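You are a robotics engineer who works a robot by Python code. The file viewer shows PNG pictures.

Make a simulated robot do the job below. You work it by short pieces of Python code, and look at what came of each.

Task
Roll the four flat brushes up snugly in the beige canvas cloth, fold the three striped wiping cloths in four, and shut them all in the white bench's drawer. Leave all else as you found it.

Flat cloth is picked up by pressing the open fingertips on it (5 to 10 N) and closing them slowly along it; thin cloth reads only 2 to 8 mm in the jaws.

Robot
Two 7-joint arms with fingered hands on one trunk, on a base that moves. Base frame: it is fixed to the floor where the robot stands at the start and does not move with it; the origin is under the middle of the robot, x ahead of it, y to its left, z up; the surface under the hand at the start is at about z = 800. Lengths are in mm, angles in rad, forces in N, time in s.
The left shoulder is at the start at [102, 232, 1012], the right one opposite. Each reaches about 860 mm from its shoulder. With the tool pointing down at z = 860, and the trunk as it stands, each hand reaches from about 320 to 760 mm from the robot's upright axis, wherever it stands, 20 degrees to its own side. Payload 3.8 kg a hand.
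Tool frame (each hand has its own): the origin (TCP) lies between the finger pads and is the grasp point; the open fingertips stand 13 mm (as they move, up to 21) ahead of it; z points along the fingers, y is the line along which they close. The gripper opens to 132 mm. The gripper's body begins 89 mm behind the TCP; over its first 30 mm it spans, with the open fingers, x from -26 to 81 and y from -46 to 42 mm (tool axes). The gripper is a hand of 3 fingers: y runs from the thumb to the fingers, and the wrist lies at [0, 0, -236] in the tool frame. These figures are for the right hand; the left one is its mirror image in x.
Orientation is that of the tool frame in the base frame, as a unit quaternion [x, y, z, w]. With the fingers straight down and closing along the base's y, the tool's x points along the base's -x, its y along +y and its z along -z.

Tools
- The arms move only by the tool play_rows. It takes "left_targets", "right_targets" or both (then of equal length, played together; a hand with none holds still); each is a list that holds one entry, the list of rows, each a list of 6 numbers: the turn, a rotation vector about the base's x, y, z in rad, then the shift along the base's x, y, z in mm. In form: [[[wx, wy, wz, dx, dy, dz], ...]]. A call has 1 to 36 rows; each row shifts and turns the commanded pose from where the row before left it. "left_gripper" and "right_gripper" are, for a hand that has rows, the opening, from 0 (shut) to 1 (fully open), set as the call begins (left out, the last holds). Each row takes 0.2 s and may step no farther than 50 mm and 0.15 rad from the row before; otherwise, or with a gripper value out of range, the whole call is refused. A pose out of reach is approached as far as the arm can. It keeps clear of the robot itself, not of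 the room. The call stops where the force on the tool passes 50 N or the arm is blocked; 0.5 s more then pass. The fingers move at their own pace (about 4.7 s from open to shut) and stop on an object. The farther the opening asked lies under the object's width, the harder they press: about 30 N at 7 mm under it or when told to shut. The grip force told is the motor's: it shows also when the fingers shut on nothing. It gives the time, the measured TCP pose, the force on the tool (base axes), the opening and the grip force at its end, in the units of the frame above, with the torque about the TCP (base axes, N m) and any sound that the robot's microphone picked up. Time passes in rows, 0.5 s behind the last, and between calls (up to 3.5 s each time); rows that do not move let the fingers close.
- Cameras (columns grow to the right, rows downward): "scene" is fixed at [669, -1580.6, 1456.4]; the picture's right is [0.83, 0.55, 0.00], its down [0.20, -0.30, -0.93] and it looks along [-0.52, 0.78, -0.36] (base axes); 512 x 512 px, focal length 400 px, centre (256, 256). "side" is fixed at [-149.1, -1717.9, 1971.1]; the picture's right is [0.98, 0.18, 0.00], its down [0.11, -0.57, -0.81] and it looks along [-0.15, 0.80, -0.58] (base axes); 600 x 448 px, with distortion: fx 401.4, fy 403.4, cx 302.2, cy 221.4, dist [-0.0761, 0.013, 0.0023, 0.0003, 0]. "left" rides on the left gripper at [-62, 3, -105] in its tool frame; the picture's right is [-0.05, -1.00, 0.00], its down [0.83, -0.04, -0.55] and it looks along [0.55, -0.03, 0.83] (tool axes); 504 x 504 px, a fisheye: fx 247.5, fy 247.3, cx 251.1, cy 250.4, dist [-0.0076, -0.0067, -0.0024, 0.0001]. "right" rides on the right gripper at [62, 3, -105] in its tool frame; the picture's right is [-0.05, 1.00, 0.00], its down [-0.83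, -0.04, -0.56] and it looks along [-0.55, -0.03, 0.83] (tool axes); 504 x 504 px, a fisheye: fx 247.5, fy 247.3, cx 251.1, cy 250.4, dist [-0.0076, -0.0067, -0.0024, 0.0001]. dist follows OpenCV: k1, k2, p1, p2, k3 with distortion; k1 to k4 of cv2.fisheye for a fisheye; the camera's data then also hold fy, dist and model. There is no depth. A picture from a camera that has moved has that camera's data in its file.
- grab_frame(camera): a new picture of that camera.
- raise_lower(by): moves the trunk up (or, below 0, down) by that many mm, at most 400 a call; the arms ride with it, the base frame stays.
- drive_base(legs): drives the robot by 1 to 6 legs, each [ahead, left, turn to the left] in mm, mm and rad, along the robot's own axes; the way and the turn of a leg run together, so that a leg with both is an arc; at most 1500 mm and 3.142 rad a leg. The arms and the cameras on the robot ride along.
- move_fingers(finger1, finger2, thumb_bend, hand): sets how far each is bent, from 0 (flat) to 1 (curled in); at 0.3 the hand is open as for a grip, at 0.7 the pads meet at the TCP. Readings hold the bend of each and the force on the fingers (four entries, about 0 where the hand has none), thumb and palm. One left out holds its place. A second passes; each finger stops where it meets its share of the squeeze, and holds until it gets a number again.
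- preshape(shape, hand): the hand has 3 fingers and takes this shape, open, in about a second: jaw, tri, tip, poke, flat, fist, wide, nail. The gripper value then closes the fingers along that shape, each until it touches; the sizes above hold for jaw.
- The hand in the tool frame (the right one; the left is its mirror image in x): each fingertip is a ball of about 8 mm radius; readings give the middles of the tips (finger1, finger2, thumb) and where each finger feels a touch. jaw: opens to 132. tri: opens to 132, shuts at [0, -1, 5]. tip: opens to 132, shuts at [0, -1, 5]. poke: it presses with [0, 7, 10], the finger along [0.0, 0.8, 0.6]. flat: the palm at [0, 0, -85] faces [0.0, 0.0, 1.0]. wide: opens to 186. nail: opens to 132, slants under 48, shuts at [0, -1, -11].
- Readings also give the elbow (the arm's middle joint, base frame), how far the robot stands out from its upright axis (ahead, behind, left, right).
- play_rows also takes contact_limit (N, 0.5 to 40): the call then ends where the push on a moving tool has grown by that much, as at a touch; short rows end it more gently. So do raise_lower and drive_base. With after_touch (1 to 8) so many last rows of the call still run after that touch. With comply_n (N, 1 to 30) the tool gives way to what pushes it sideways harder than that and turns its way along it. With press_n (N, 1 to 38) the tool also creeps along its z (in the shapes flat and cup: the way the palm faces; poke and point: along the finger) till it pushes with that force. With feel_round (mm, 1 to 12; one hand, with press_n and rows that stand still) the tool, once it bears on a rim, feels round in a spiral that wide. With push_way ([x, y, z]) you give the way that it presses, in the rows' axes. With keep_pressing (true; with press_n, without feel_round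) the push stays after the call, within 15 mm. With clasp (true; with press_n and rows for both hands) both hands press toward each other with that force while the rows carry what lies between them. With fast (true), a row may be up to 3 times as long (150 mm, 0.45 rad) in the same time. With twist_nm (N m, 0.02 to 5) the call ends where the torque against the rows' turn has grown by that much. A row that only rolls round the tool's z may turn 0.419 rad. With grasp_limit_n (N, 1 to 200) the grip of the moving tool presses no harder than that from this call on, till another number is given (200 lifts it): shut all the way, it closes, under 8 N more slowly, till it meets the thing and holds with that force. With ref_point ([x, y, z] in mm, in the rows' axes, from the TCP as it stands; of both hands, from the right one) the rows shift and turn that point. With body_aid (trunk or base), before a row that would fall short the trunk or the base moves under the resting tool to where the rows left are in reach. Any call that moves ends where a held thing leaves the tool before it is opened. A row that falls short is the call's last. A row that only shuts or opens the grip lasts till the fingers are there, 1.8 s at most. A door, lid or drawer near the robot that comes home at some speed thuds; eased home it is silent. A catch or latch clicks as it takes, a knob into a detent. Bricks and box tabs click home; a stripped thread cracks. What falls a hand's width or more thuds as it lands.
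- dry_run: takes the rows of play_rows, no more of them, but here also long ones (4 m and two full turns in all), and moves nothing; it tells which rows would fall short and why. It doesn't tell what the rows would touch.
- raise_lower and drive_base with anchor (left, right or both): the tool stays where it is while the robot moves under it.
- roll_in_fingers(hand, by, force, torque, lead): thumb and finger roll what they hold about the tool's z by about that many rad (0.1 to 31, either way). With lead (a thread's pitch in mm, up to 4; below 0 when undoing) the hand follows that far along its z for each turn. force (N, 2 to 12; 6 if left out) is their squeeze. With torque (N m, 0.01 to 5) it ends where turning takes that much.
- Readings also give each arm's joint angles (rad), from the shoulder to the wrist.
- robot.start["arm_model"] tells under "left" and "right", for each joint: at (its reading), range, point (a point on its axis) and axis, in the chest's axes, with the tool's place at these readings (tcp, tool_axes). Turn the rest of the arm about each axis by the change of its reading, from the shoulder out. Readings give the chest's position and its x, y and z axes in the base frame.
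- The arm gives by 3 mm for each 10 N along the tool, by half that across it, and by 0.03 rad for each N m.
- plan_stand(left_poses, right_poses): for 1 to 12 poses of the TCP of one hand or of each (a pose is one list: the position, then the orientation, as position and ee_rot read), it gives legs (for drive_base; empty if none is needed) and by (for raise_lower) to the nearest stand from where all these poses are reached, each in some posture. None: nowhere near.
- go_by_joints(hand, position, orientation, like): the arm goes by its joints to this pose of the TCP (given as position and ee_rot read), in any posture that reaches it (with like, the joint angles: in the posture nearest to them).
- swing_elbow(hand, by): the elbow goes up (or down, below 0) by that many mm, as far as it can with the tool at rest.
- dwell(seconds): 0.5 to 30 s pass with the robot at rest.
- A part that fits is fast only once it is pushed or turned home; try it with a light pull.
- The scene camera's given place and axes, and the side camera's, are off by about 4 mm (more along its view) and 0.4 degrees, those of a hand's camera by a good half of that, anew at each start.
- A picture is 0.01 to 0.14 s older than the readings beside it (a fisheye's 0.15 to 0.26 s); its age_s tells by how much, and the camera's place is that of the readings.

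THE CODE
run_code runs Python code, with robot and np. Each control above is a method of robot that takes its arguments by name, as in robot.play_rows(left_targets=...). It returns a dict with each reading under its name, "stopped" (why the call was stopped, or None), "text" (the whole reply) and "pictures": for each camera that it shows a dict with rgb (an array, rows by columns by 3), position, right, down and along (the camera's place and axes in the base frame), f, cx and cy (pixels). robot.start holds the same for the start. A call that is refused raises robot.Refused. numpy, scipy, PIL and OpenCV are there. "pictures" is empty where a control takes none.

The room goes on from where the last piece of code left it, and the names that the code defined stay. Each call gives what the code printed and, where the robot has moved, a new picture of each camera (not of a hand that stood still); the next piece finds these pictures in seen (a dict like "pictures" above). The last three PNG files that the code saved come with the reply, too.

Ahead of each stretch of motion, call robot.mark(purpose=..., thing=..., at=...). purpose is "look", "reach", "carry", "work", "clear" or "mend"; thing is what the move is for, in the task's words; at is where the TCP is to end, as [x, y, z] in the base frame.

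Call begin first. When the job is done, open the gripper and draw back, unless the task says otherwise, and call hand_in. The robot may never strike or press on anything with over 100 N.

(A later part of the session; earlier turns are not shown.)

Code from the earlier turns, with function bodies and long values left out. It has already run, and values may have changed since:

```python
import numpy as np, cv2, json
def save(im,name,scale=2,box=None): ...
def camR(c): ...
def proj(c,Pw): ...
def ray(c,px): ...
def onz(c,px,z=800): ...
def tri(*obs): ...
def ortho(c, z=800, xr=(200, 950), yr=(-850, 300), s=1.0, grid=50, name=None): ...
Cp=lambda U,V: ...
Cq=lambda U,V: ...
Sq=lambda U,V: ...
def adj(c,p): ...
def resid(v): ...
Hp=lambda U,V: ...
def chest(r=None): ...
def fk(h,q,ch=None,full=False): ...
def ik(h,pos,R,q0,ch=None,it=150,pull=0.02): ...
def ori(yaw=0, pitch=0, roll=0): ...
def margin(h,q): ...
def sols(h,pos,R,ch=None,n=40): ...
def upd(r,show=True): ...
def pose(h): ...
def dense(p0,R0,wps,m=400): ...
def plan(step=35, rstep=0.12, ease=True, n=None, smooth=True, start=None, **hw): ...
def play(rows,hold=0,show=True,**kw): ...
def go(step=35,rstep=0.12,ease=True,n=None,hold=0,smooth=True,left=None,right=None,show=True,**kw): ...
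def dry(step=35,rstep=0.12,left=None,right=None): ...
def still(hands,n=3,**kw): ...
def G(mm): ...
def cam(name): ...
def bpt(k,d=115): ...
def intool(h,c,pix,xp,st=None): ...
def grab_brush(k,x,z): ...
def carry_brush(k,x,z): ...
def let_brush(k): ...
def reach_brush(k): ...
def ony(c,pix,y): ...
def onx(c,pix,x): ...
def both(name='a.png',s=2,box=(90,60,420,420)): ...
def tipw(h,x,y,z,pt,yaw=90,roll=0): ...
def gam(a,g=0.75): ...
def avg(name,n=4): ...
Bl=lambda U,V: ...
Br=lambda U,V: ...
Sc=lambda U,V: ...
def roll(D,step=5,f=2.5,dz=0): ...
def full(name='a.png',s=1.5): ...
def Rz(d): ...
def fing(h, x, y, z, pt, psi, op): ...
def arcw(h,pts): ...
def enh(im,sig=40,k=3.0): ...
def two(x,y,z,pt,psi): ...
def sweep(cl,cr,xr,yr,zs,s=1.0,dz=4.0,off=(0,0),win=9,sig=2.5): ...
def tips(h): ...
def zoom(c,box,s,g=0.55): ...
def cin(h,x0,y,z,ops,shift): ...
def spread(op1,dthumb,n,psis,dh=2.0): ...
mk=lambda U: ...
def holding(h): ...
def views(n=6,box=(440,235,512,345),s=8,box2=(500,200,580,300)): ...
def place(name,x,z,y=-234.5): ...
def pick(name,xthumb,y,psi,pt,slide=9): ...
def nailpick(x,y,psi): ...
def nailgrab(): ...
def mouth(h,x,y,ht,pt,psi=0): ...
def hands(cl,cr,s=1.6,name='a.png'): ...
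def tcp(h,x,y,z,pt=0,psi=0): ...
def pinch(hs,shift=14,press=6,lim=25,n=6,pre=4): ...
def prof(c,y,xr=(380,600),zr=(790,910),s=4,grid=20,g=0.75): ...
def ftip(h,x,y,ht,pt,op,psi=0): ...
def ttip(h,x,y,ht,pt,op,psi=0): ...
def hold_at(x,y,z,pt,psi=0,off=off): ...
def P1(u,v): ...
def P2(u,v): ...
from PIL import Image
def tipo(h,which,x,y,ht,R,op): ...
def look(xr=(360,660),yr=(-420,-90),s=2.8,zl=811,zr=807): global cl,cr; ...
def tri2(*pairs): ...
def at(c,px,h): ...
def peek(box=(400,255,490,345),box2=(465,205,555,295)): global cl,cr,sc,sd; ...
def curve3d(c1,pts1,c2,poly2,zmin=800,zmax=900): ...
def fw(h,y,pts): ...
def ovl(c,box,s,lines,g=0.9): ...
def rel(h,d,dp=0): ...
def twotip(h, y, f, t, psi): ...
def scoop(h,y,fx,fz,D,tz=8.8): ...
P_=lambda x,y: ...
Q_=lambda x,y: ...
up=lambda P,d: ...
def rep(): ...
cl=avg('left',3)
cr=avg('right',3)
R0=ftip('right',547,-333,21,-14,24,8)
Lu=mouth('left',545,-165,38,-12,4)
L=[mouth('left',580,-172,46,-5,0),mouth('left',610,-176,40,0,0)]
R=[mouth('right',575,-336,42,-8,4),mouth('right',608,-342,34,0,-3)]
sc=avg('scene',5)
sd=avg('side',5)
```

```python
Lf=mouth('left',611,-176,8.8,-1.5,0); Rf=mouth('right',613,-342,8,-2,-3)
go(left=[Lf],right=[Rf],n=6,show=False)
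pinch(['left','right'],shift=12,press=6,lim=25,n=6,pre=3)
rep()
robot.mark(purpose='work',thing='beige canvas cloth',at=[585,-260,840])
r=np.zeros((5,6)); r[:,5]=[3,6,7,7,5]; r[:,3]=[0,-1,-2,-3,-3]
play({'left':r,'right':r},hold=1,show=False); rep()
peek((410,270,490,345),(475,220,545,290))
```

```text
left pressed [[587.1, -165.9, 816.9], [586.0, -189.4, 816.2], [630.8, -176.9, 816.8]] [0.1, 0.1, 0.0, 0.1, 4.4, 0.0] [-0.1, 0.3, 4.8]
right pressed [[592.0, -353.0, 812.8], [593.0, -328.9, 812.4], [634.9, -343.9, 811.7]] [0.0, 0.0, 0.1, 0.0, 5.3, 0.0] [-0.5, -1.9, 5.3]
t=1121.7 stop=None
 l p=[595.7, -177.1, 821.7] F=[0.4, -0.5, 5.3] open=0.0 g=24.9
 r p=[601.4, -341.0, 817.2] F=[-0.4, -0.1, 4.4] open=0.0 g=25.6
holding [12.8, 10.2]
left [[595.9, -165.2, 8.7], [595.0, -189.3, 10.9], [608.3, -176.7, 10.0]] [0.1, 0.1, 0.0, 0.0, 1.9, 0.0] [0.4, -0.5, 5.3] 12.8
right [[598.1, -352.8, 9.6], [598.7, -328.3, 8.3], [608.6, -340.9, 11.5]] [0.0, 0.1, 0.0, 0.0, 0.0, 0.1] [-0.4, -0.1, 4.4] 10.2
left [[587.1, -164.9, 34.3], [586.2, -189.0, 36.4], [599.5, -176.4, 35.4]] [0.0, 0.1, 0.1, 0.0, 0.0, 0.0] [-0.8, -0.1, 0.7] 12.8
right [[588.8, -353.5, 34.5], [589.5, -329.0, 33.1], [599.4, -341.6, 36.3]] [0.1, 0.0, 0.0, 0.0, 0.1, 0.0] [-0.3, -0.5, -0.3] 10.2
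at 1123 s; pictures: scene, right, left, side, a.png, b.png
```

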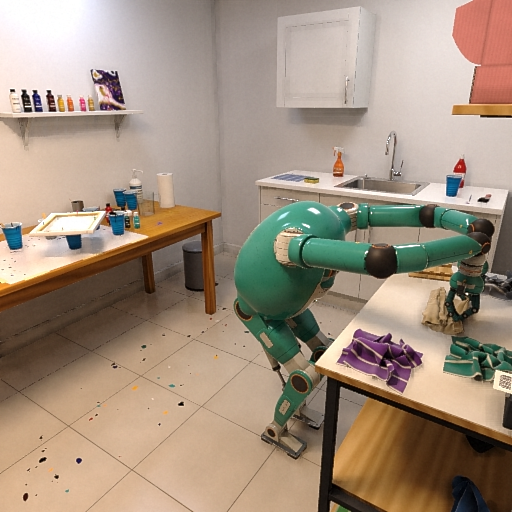

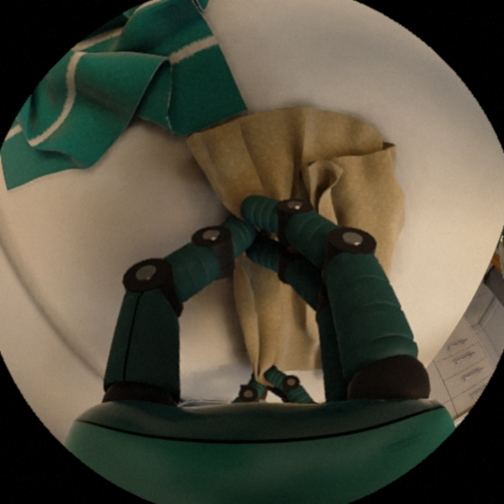

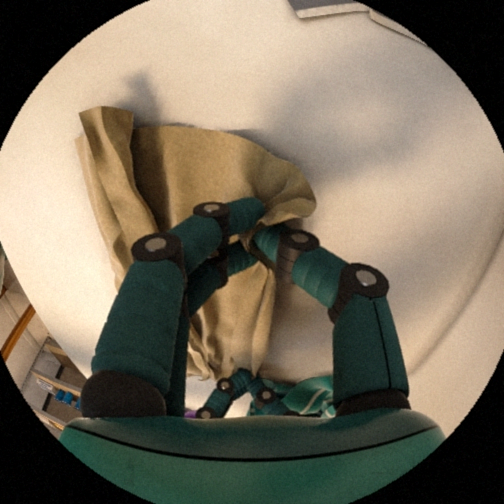

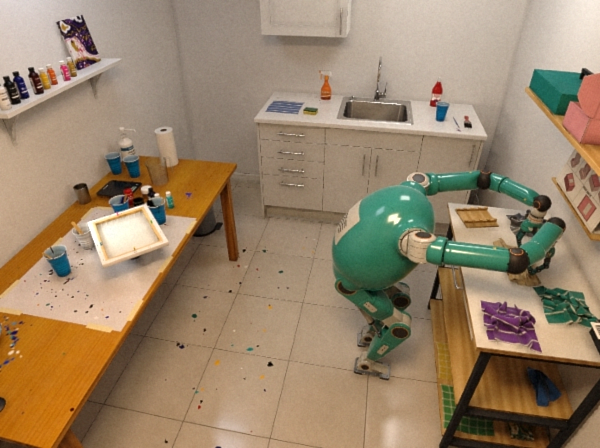

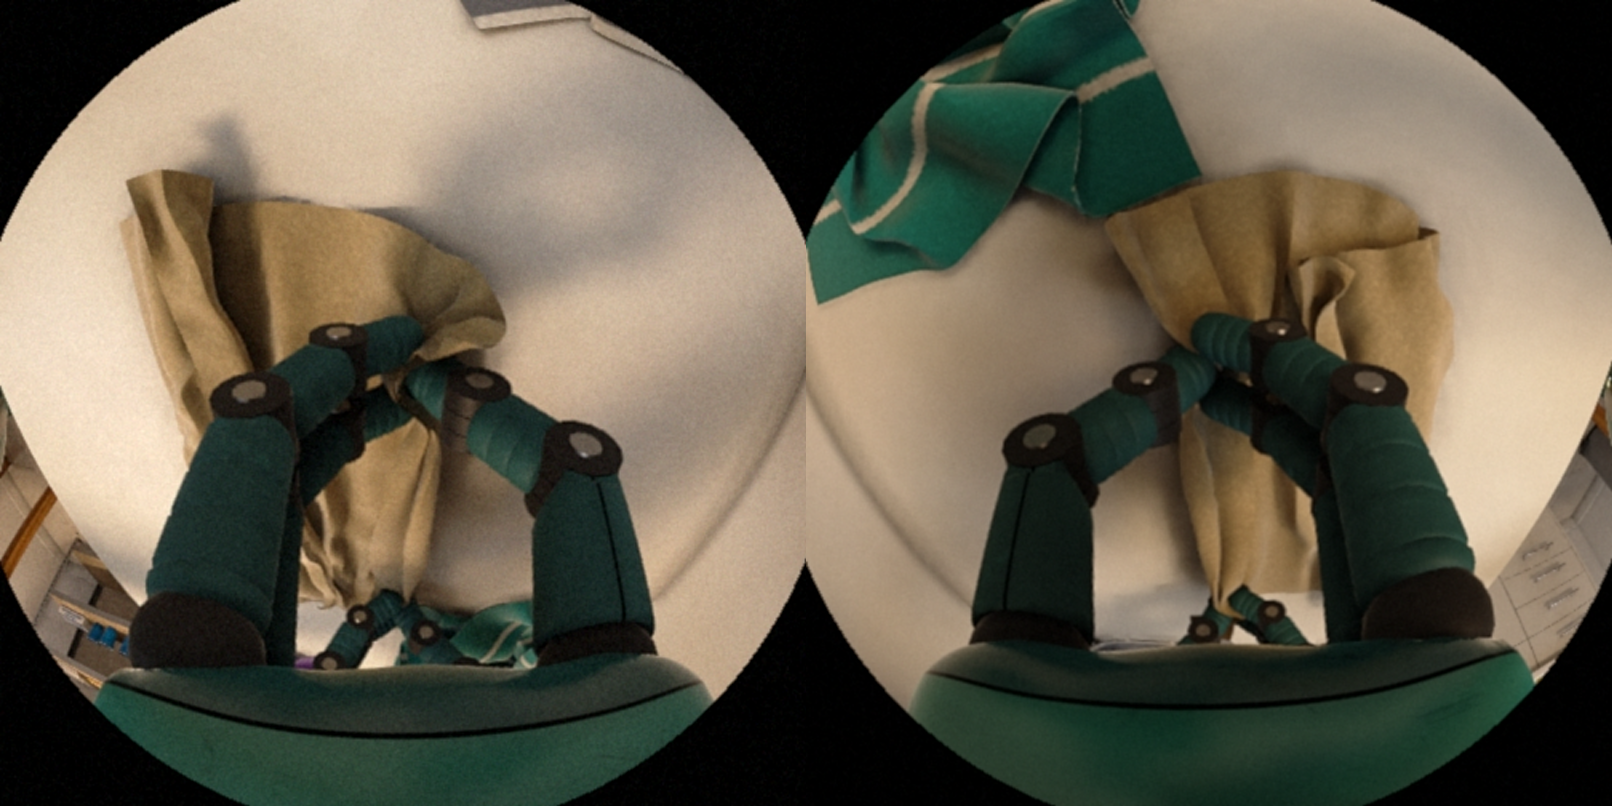

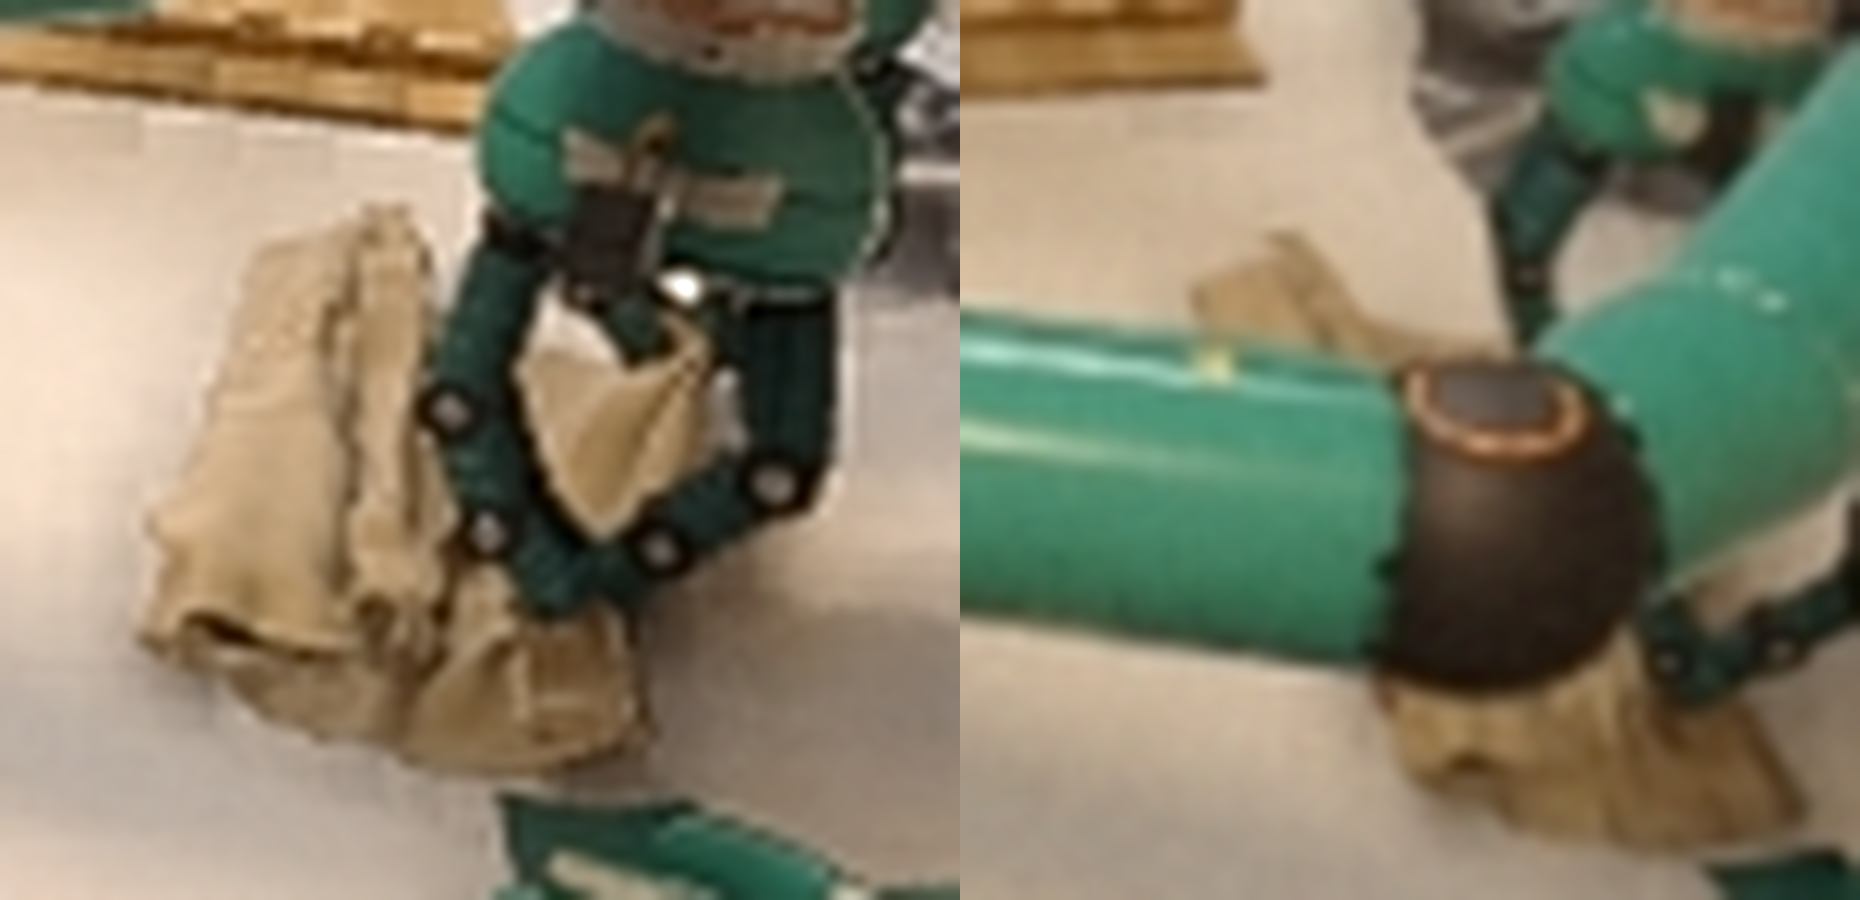

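```python
L=[mouth('left',566,-174,72,0,2),mouth('left',525,-171,92,2,5)]
R=[mouth('right',576,-342,60,0,0),mouth('right',546,-342,80,2,5)]
go(left=L,right=R,n=12,hold=1,show=False); rep()
peek((410,255,490,345),(470,215,545,290))
Image.fromarray(np.hstack([ortho(cl,818,(420,620),(-420,-90),s=2.8,grid=20),ortho(cr,814,(420,620),(-420,-90),s=2.8,grid=20)])).save('c.png')
```

```text
left [[521.7, -160.1, 90.6], [522.8, -184.2, 92.7], [535.0, -170.5, 92.6]] [0.0, 0.0, 0.0, 0.1, 0.1, 0.0] [-0.1, -3.0, 0.6] 12.8
right [[545.3, -353.6, 80.0], [541.3, -329.4, 79.1], [552.8, -340.4, 82.9]] [0.1, 0.0, 0.0, 0.0, 0.1, 0.0] [-0.6, 1.7, 0.1] 9.7
at 1126 s; pictures: scene, right, left, side, a.png, b.png, c.png
```

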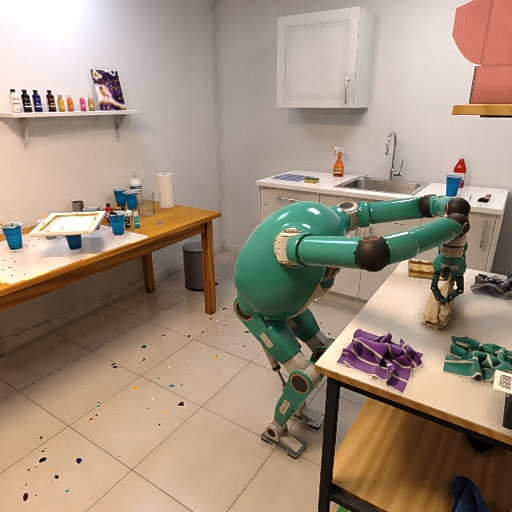

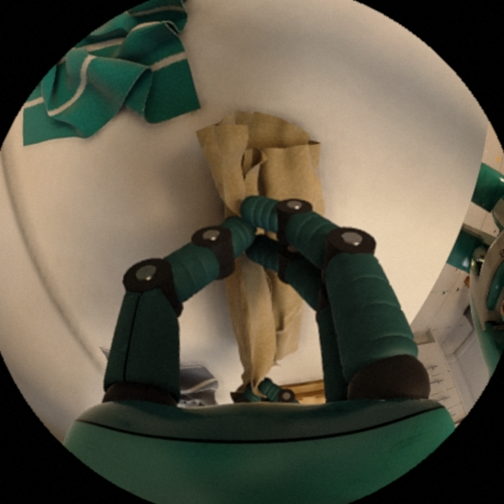

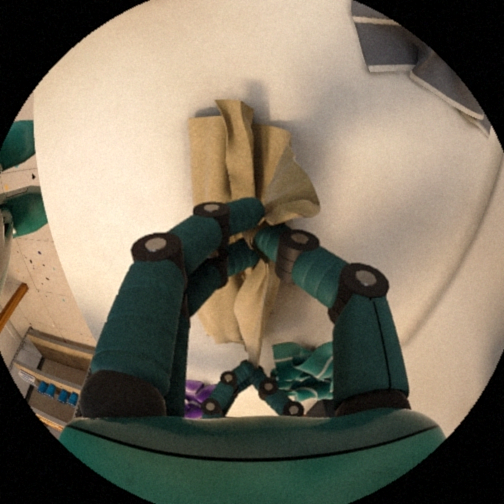

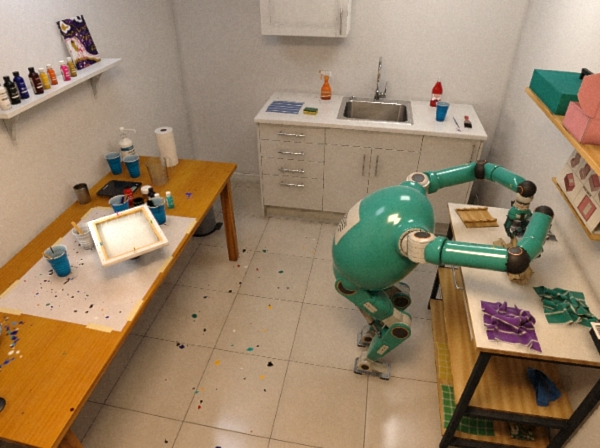

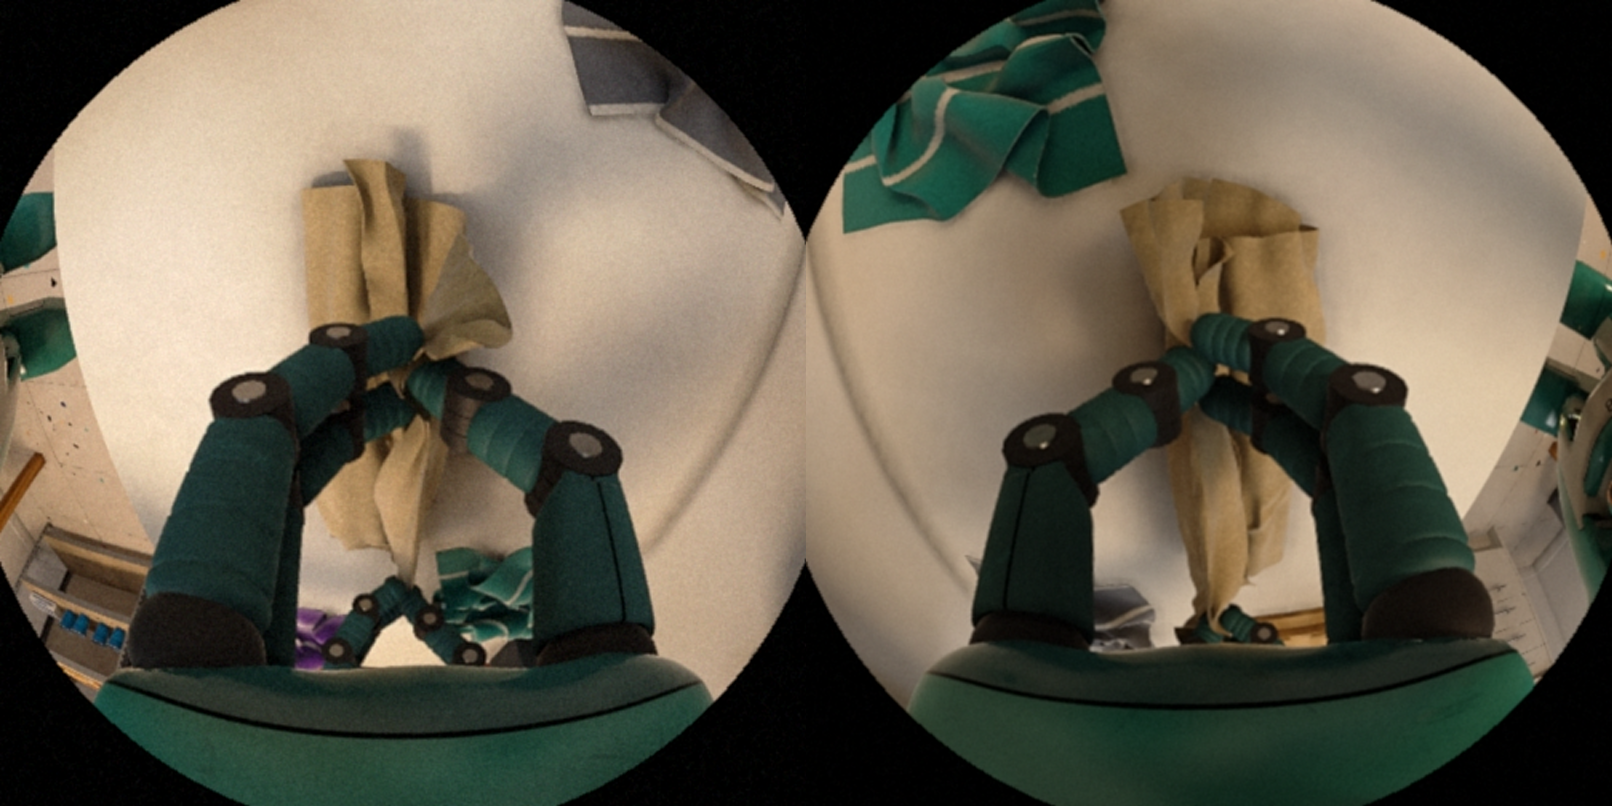

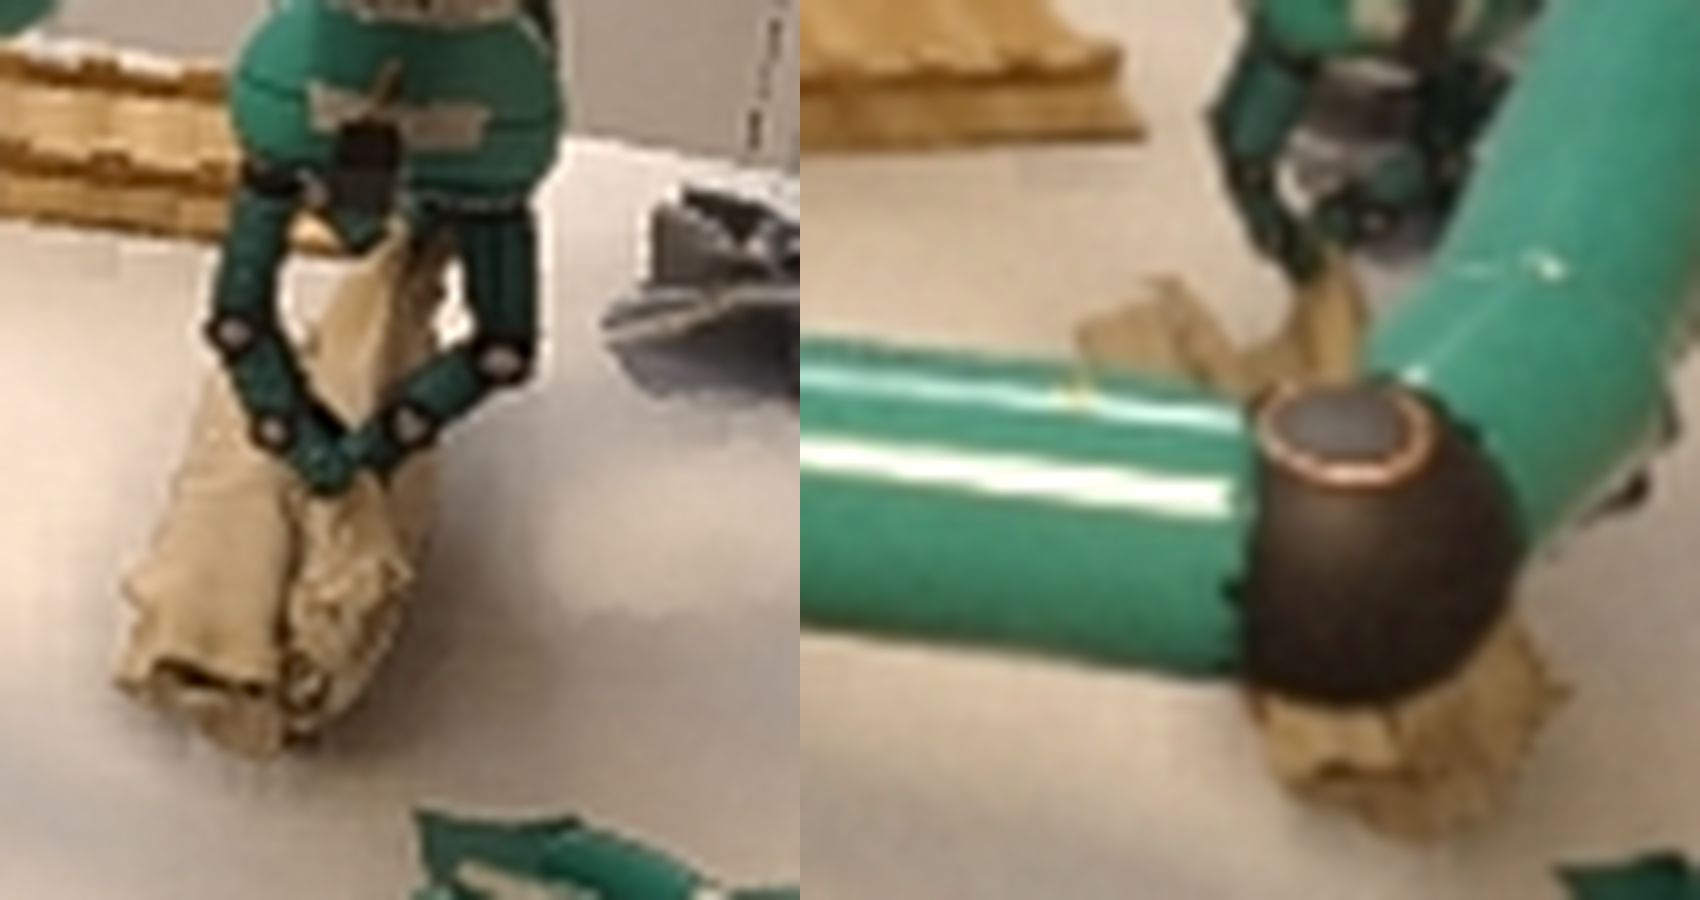

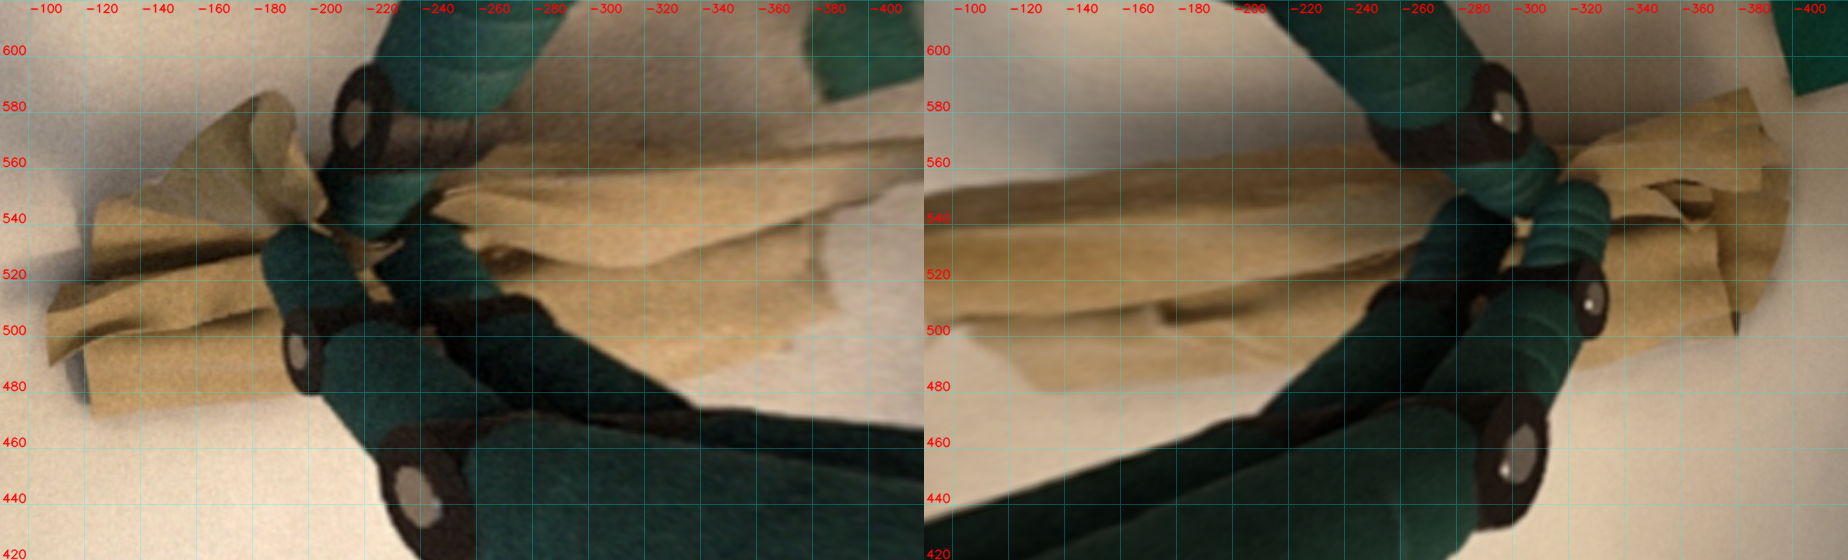

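```python
L=[mouth('left',505,-172,96,3,5),mouth('left',478,-173,82,5,5)]
R=[mouth('right',526,-340,83,3,5),mouth('right',499,-340,68,5,5)]
go(left=L,right=R,n=10,hold=1,show=False); rep()
peek((400,255,480,345),(465,215,540,290))
Image.fromarray(np.hstack([ortho(cl,818,(400,600),(-420,-90),s=2.8,grid=20),ortho(cr,814,(400,600),(-420,-90),s=2.8,grid=20)])).save('c.png')
```

```text
left [[473.6, -161.3, 80.7], [474.7, -185.4, 82.7], [486.8, -171.7, 83.3]] [0.0, 0.1, 0.0, 0.0, 0.0, 0.1] [-0.2, -1.6, 0.6] 12.8
right [[497.0, -352.5, 67.1], [494.8, -328.4, 65.8], [505.9, -339.5, 70.3]] [0.0, 0.0, 0.0, 0.0, 0.1, 0.0] [-0.5, 0.7, 0.1] 10.3
at 1129 s; pictures: scene, right, left, side, a.png, b.png, c.png
```

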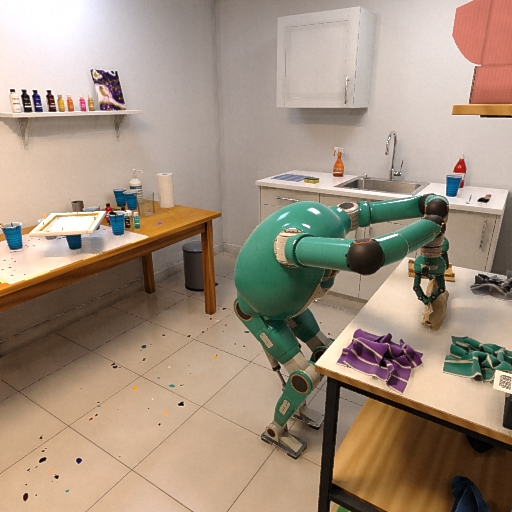

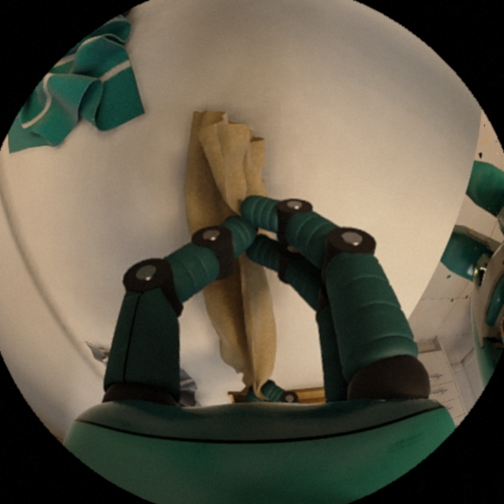

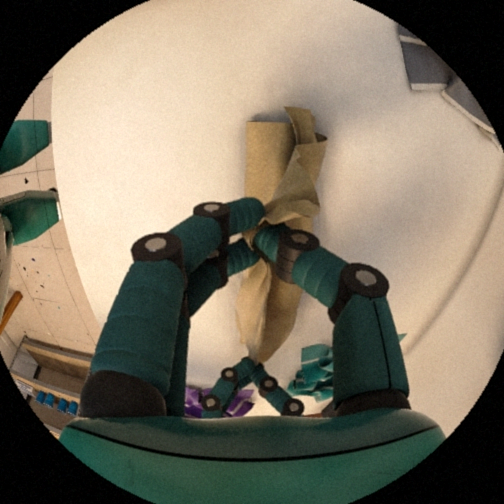

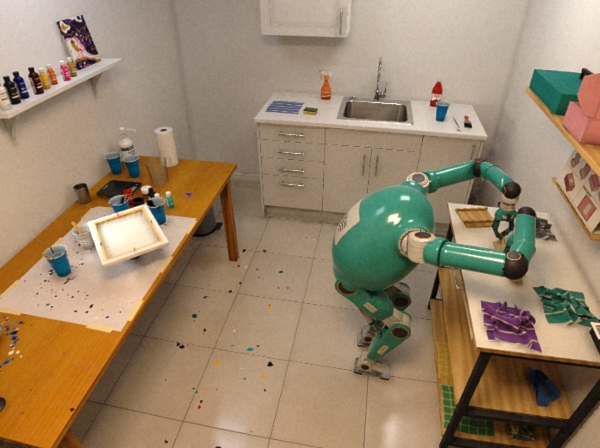

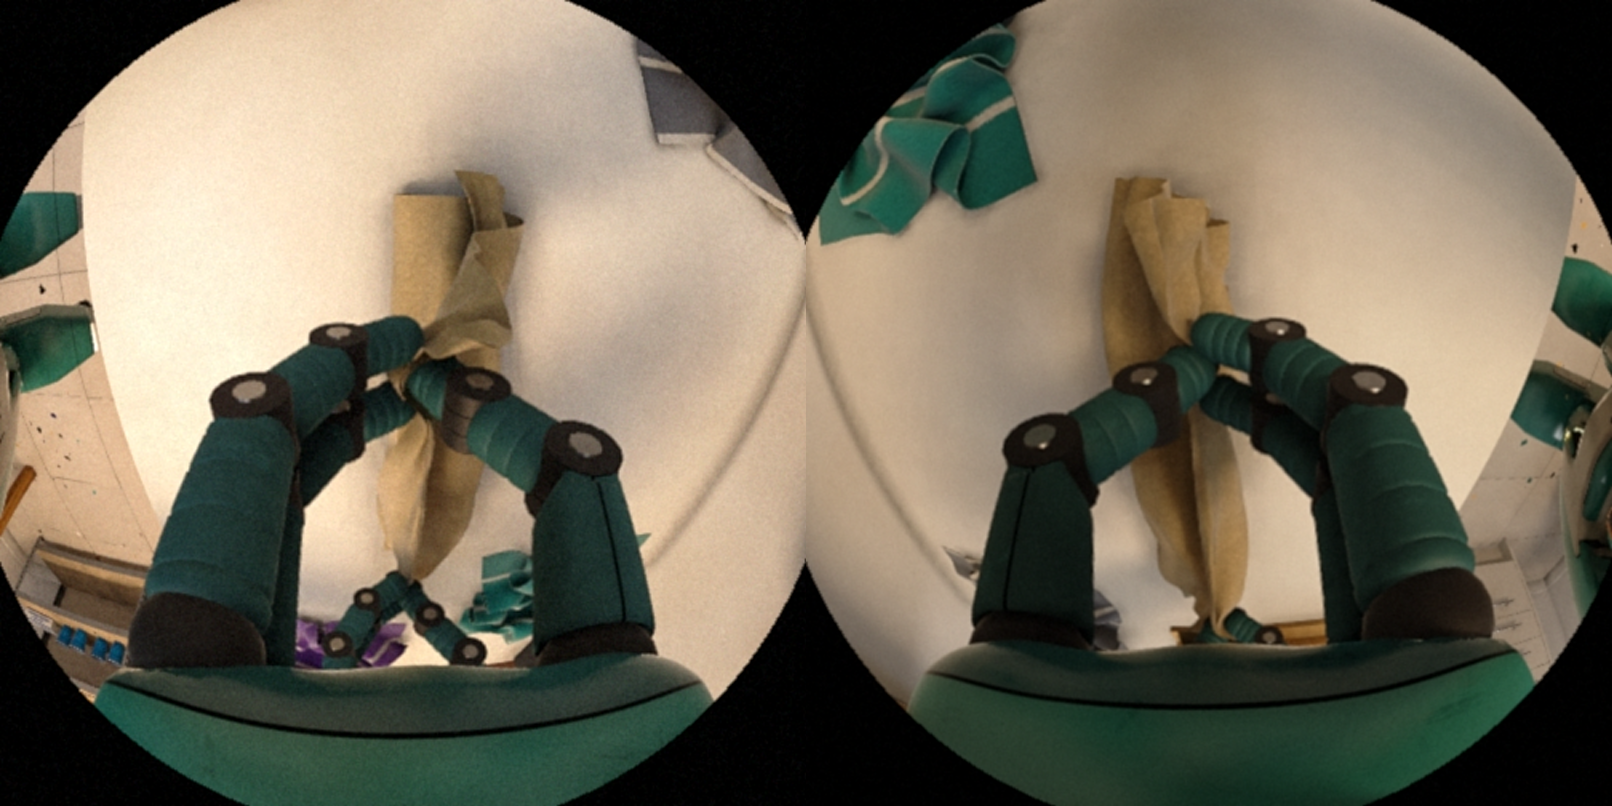

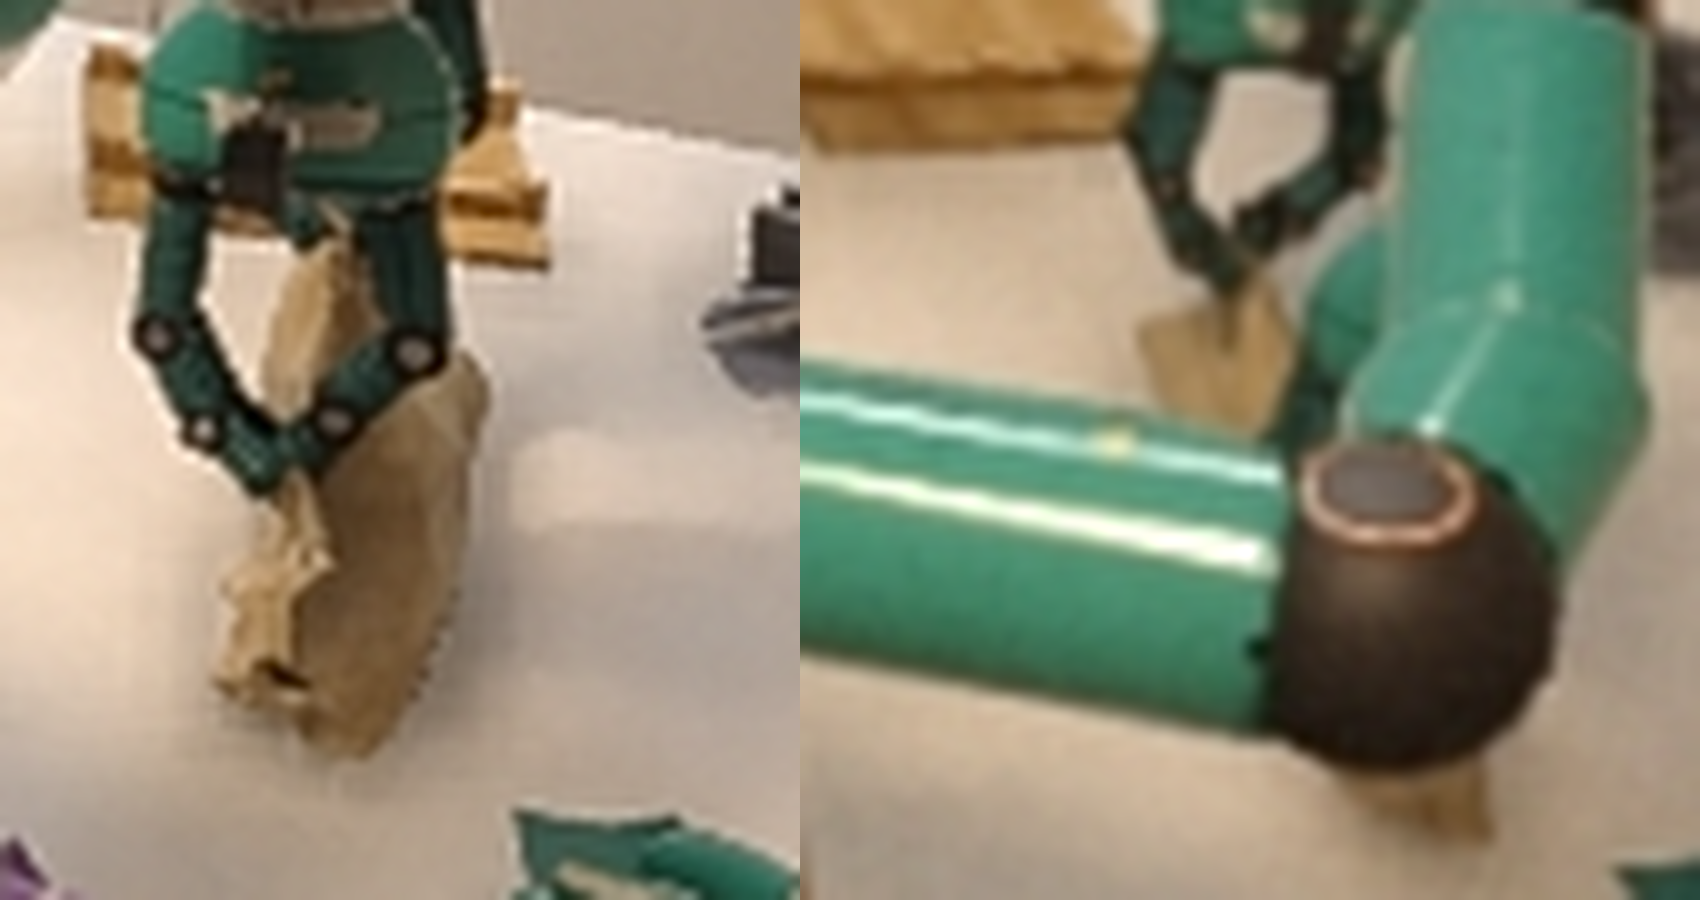

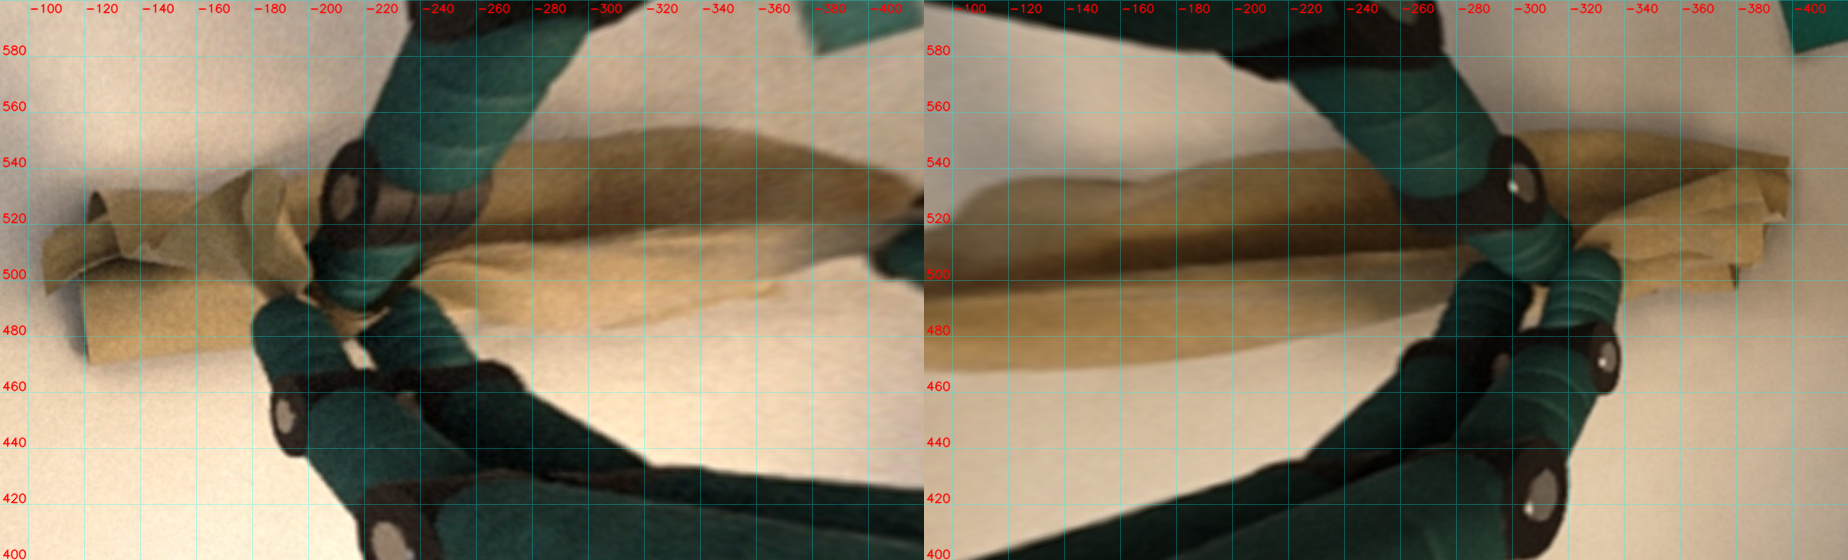

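```python
L=[mouth('left',456,-172,60,8,5),mouth('left',446,-172,36,11,5),mouth('left',446,-172,18,12,5)]
R=[mouth('right',478,-339,49,8,5),mouth('right',469,-339,32,11,5),mouth('right',468,-339,18,12,5)]
go(left=L,right=R,n=12,hold=1,show=False); rep()
peek((395,265,475,345),(460,215,535,290))
Image.fromarray(np.hstack([ortho(cl,818,(380,580),(-420,-90),s=2.8,grid=20),ortho(cr,814,(380,580),(-420,-90),s=2.8,grid=20)])).save('c.png')
```

```text
left [[443.6, -159.5, 15.6], [444.4, -183.7, 17.4], [456.4, -170.0, 19.6]] [0.0, 0.0, 0.0, 0.0, 0.1, 0.0] [-0.1, -1.0, 1.1] 12.8
right [[466.2, -350.6, 17.6], [464.1, -326.5, 16.4], [474.6, -337.7, 21.9]] [0.1, 0.0, 0.1, 0.1, 0.0, 0.1] [-0.3, -0.1, -0.1] 10.3
at 1132 s; pictures: scene, right, left, side, a.png, b.png, c.png
```

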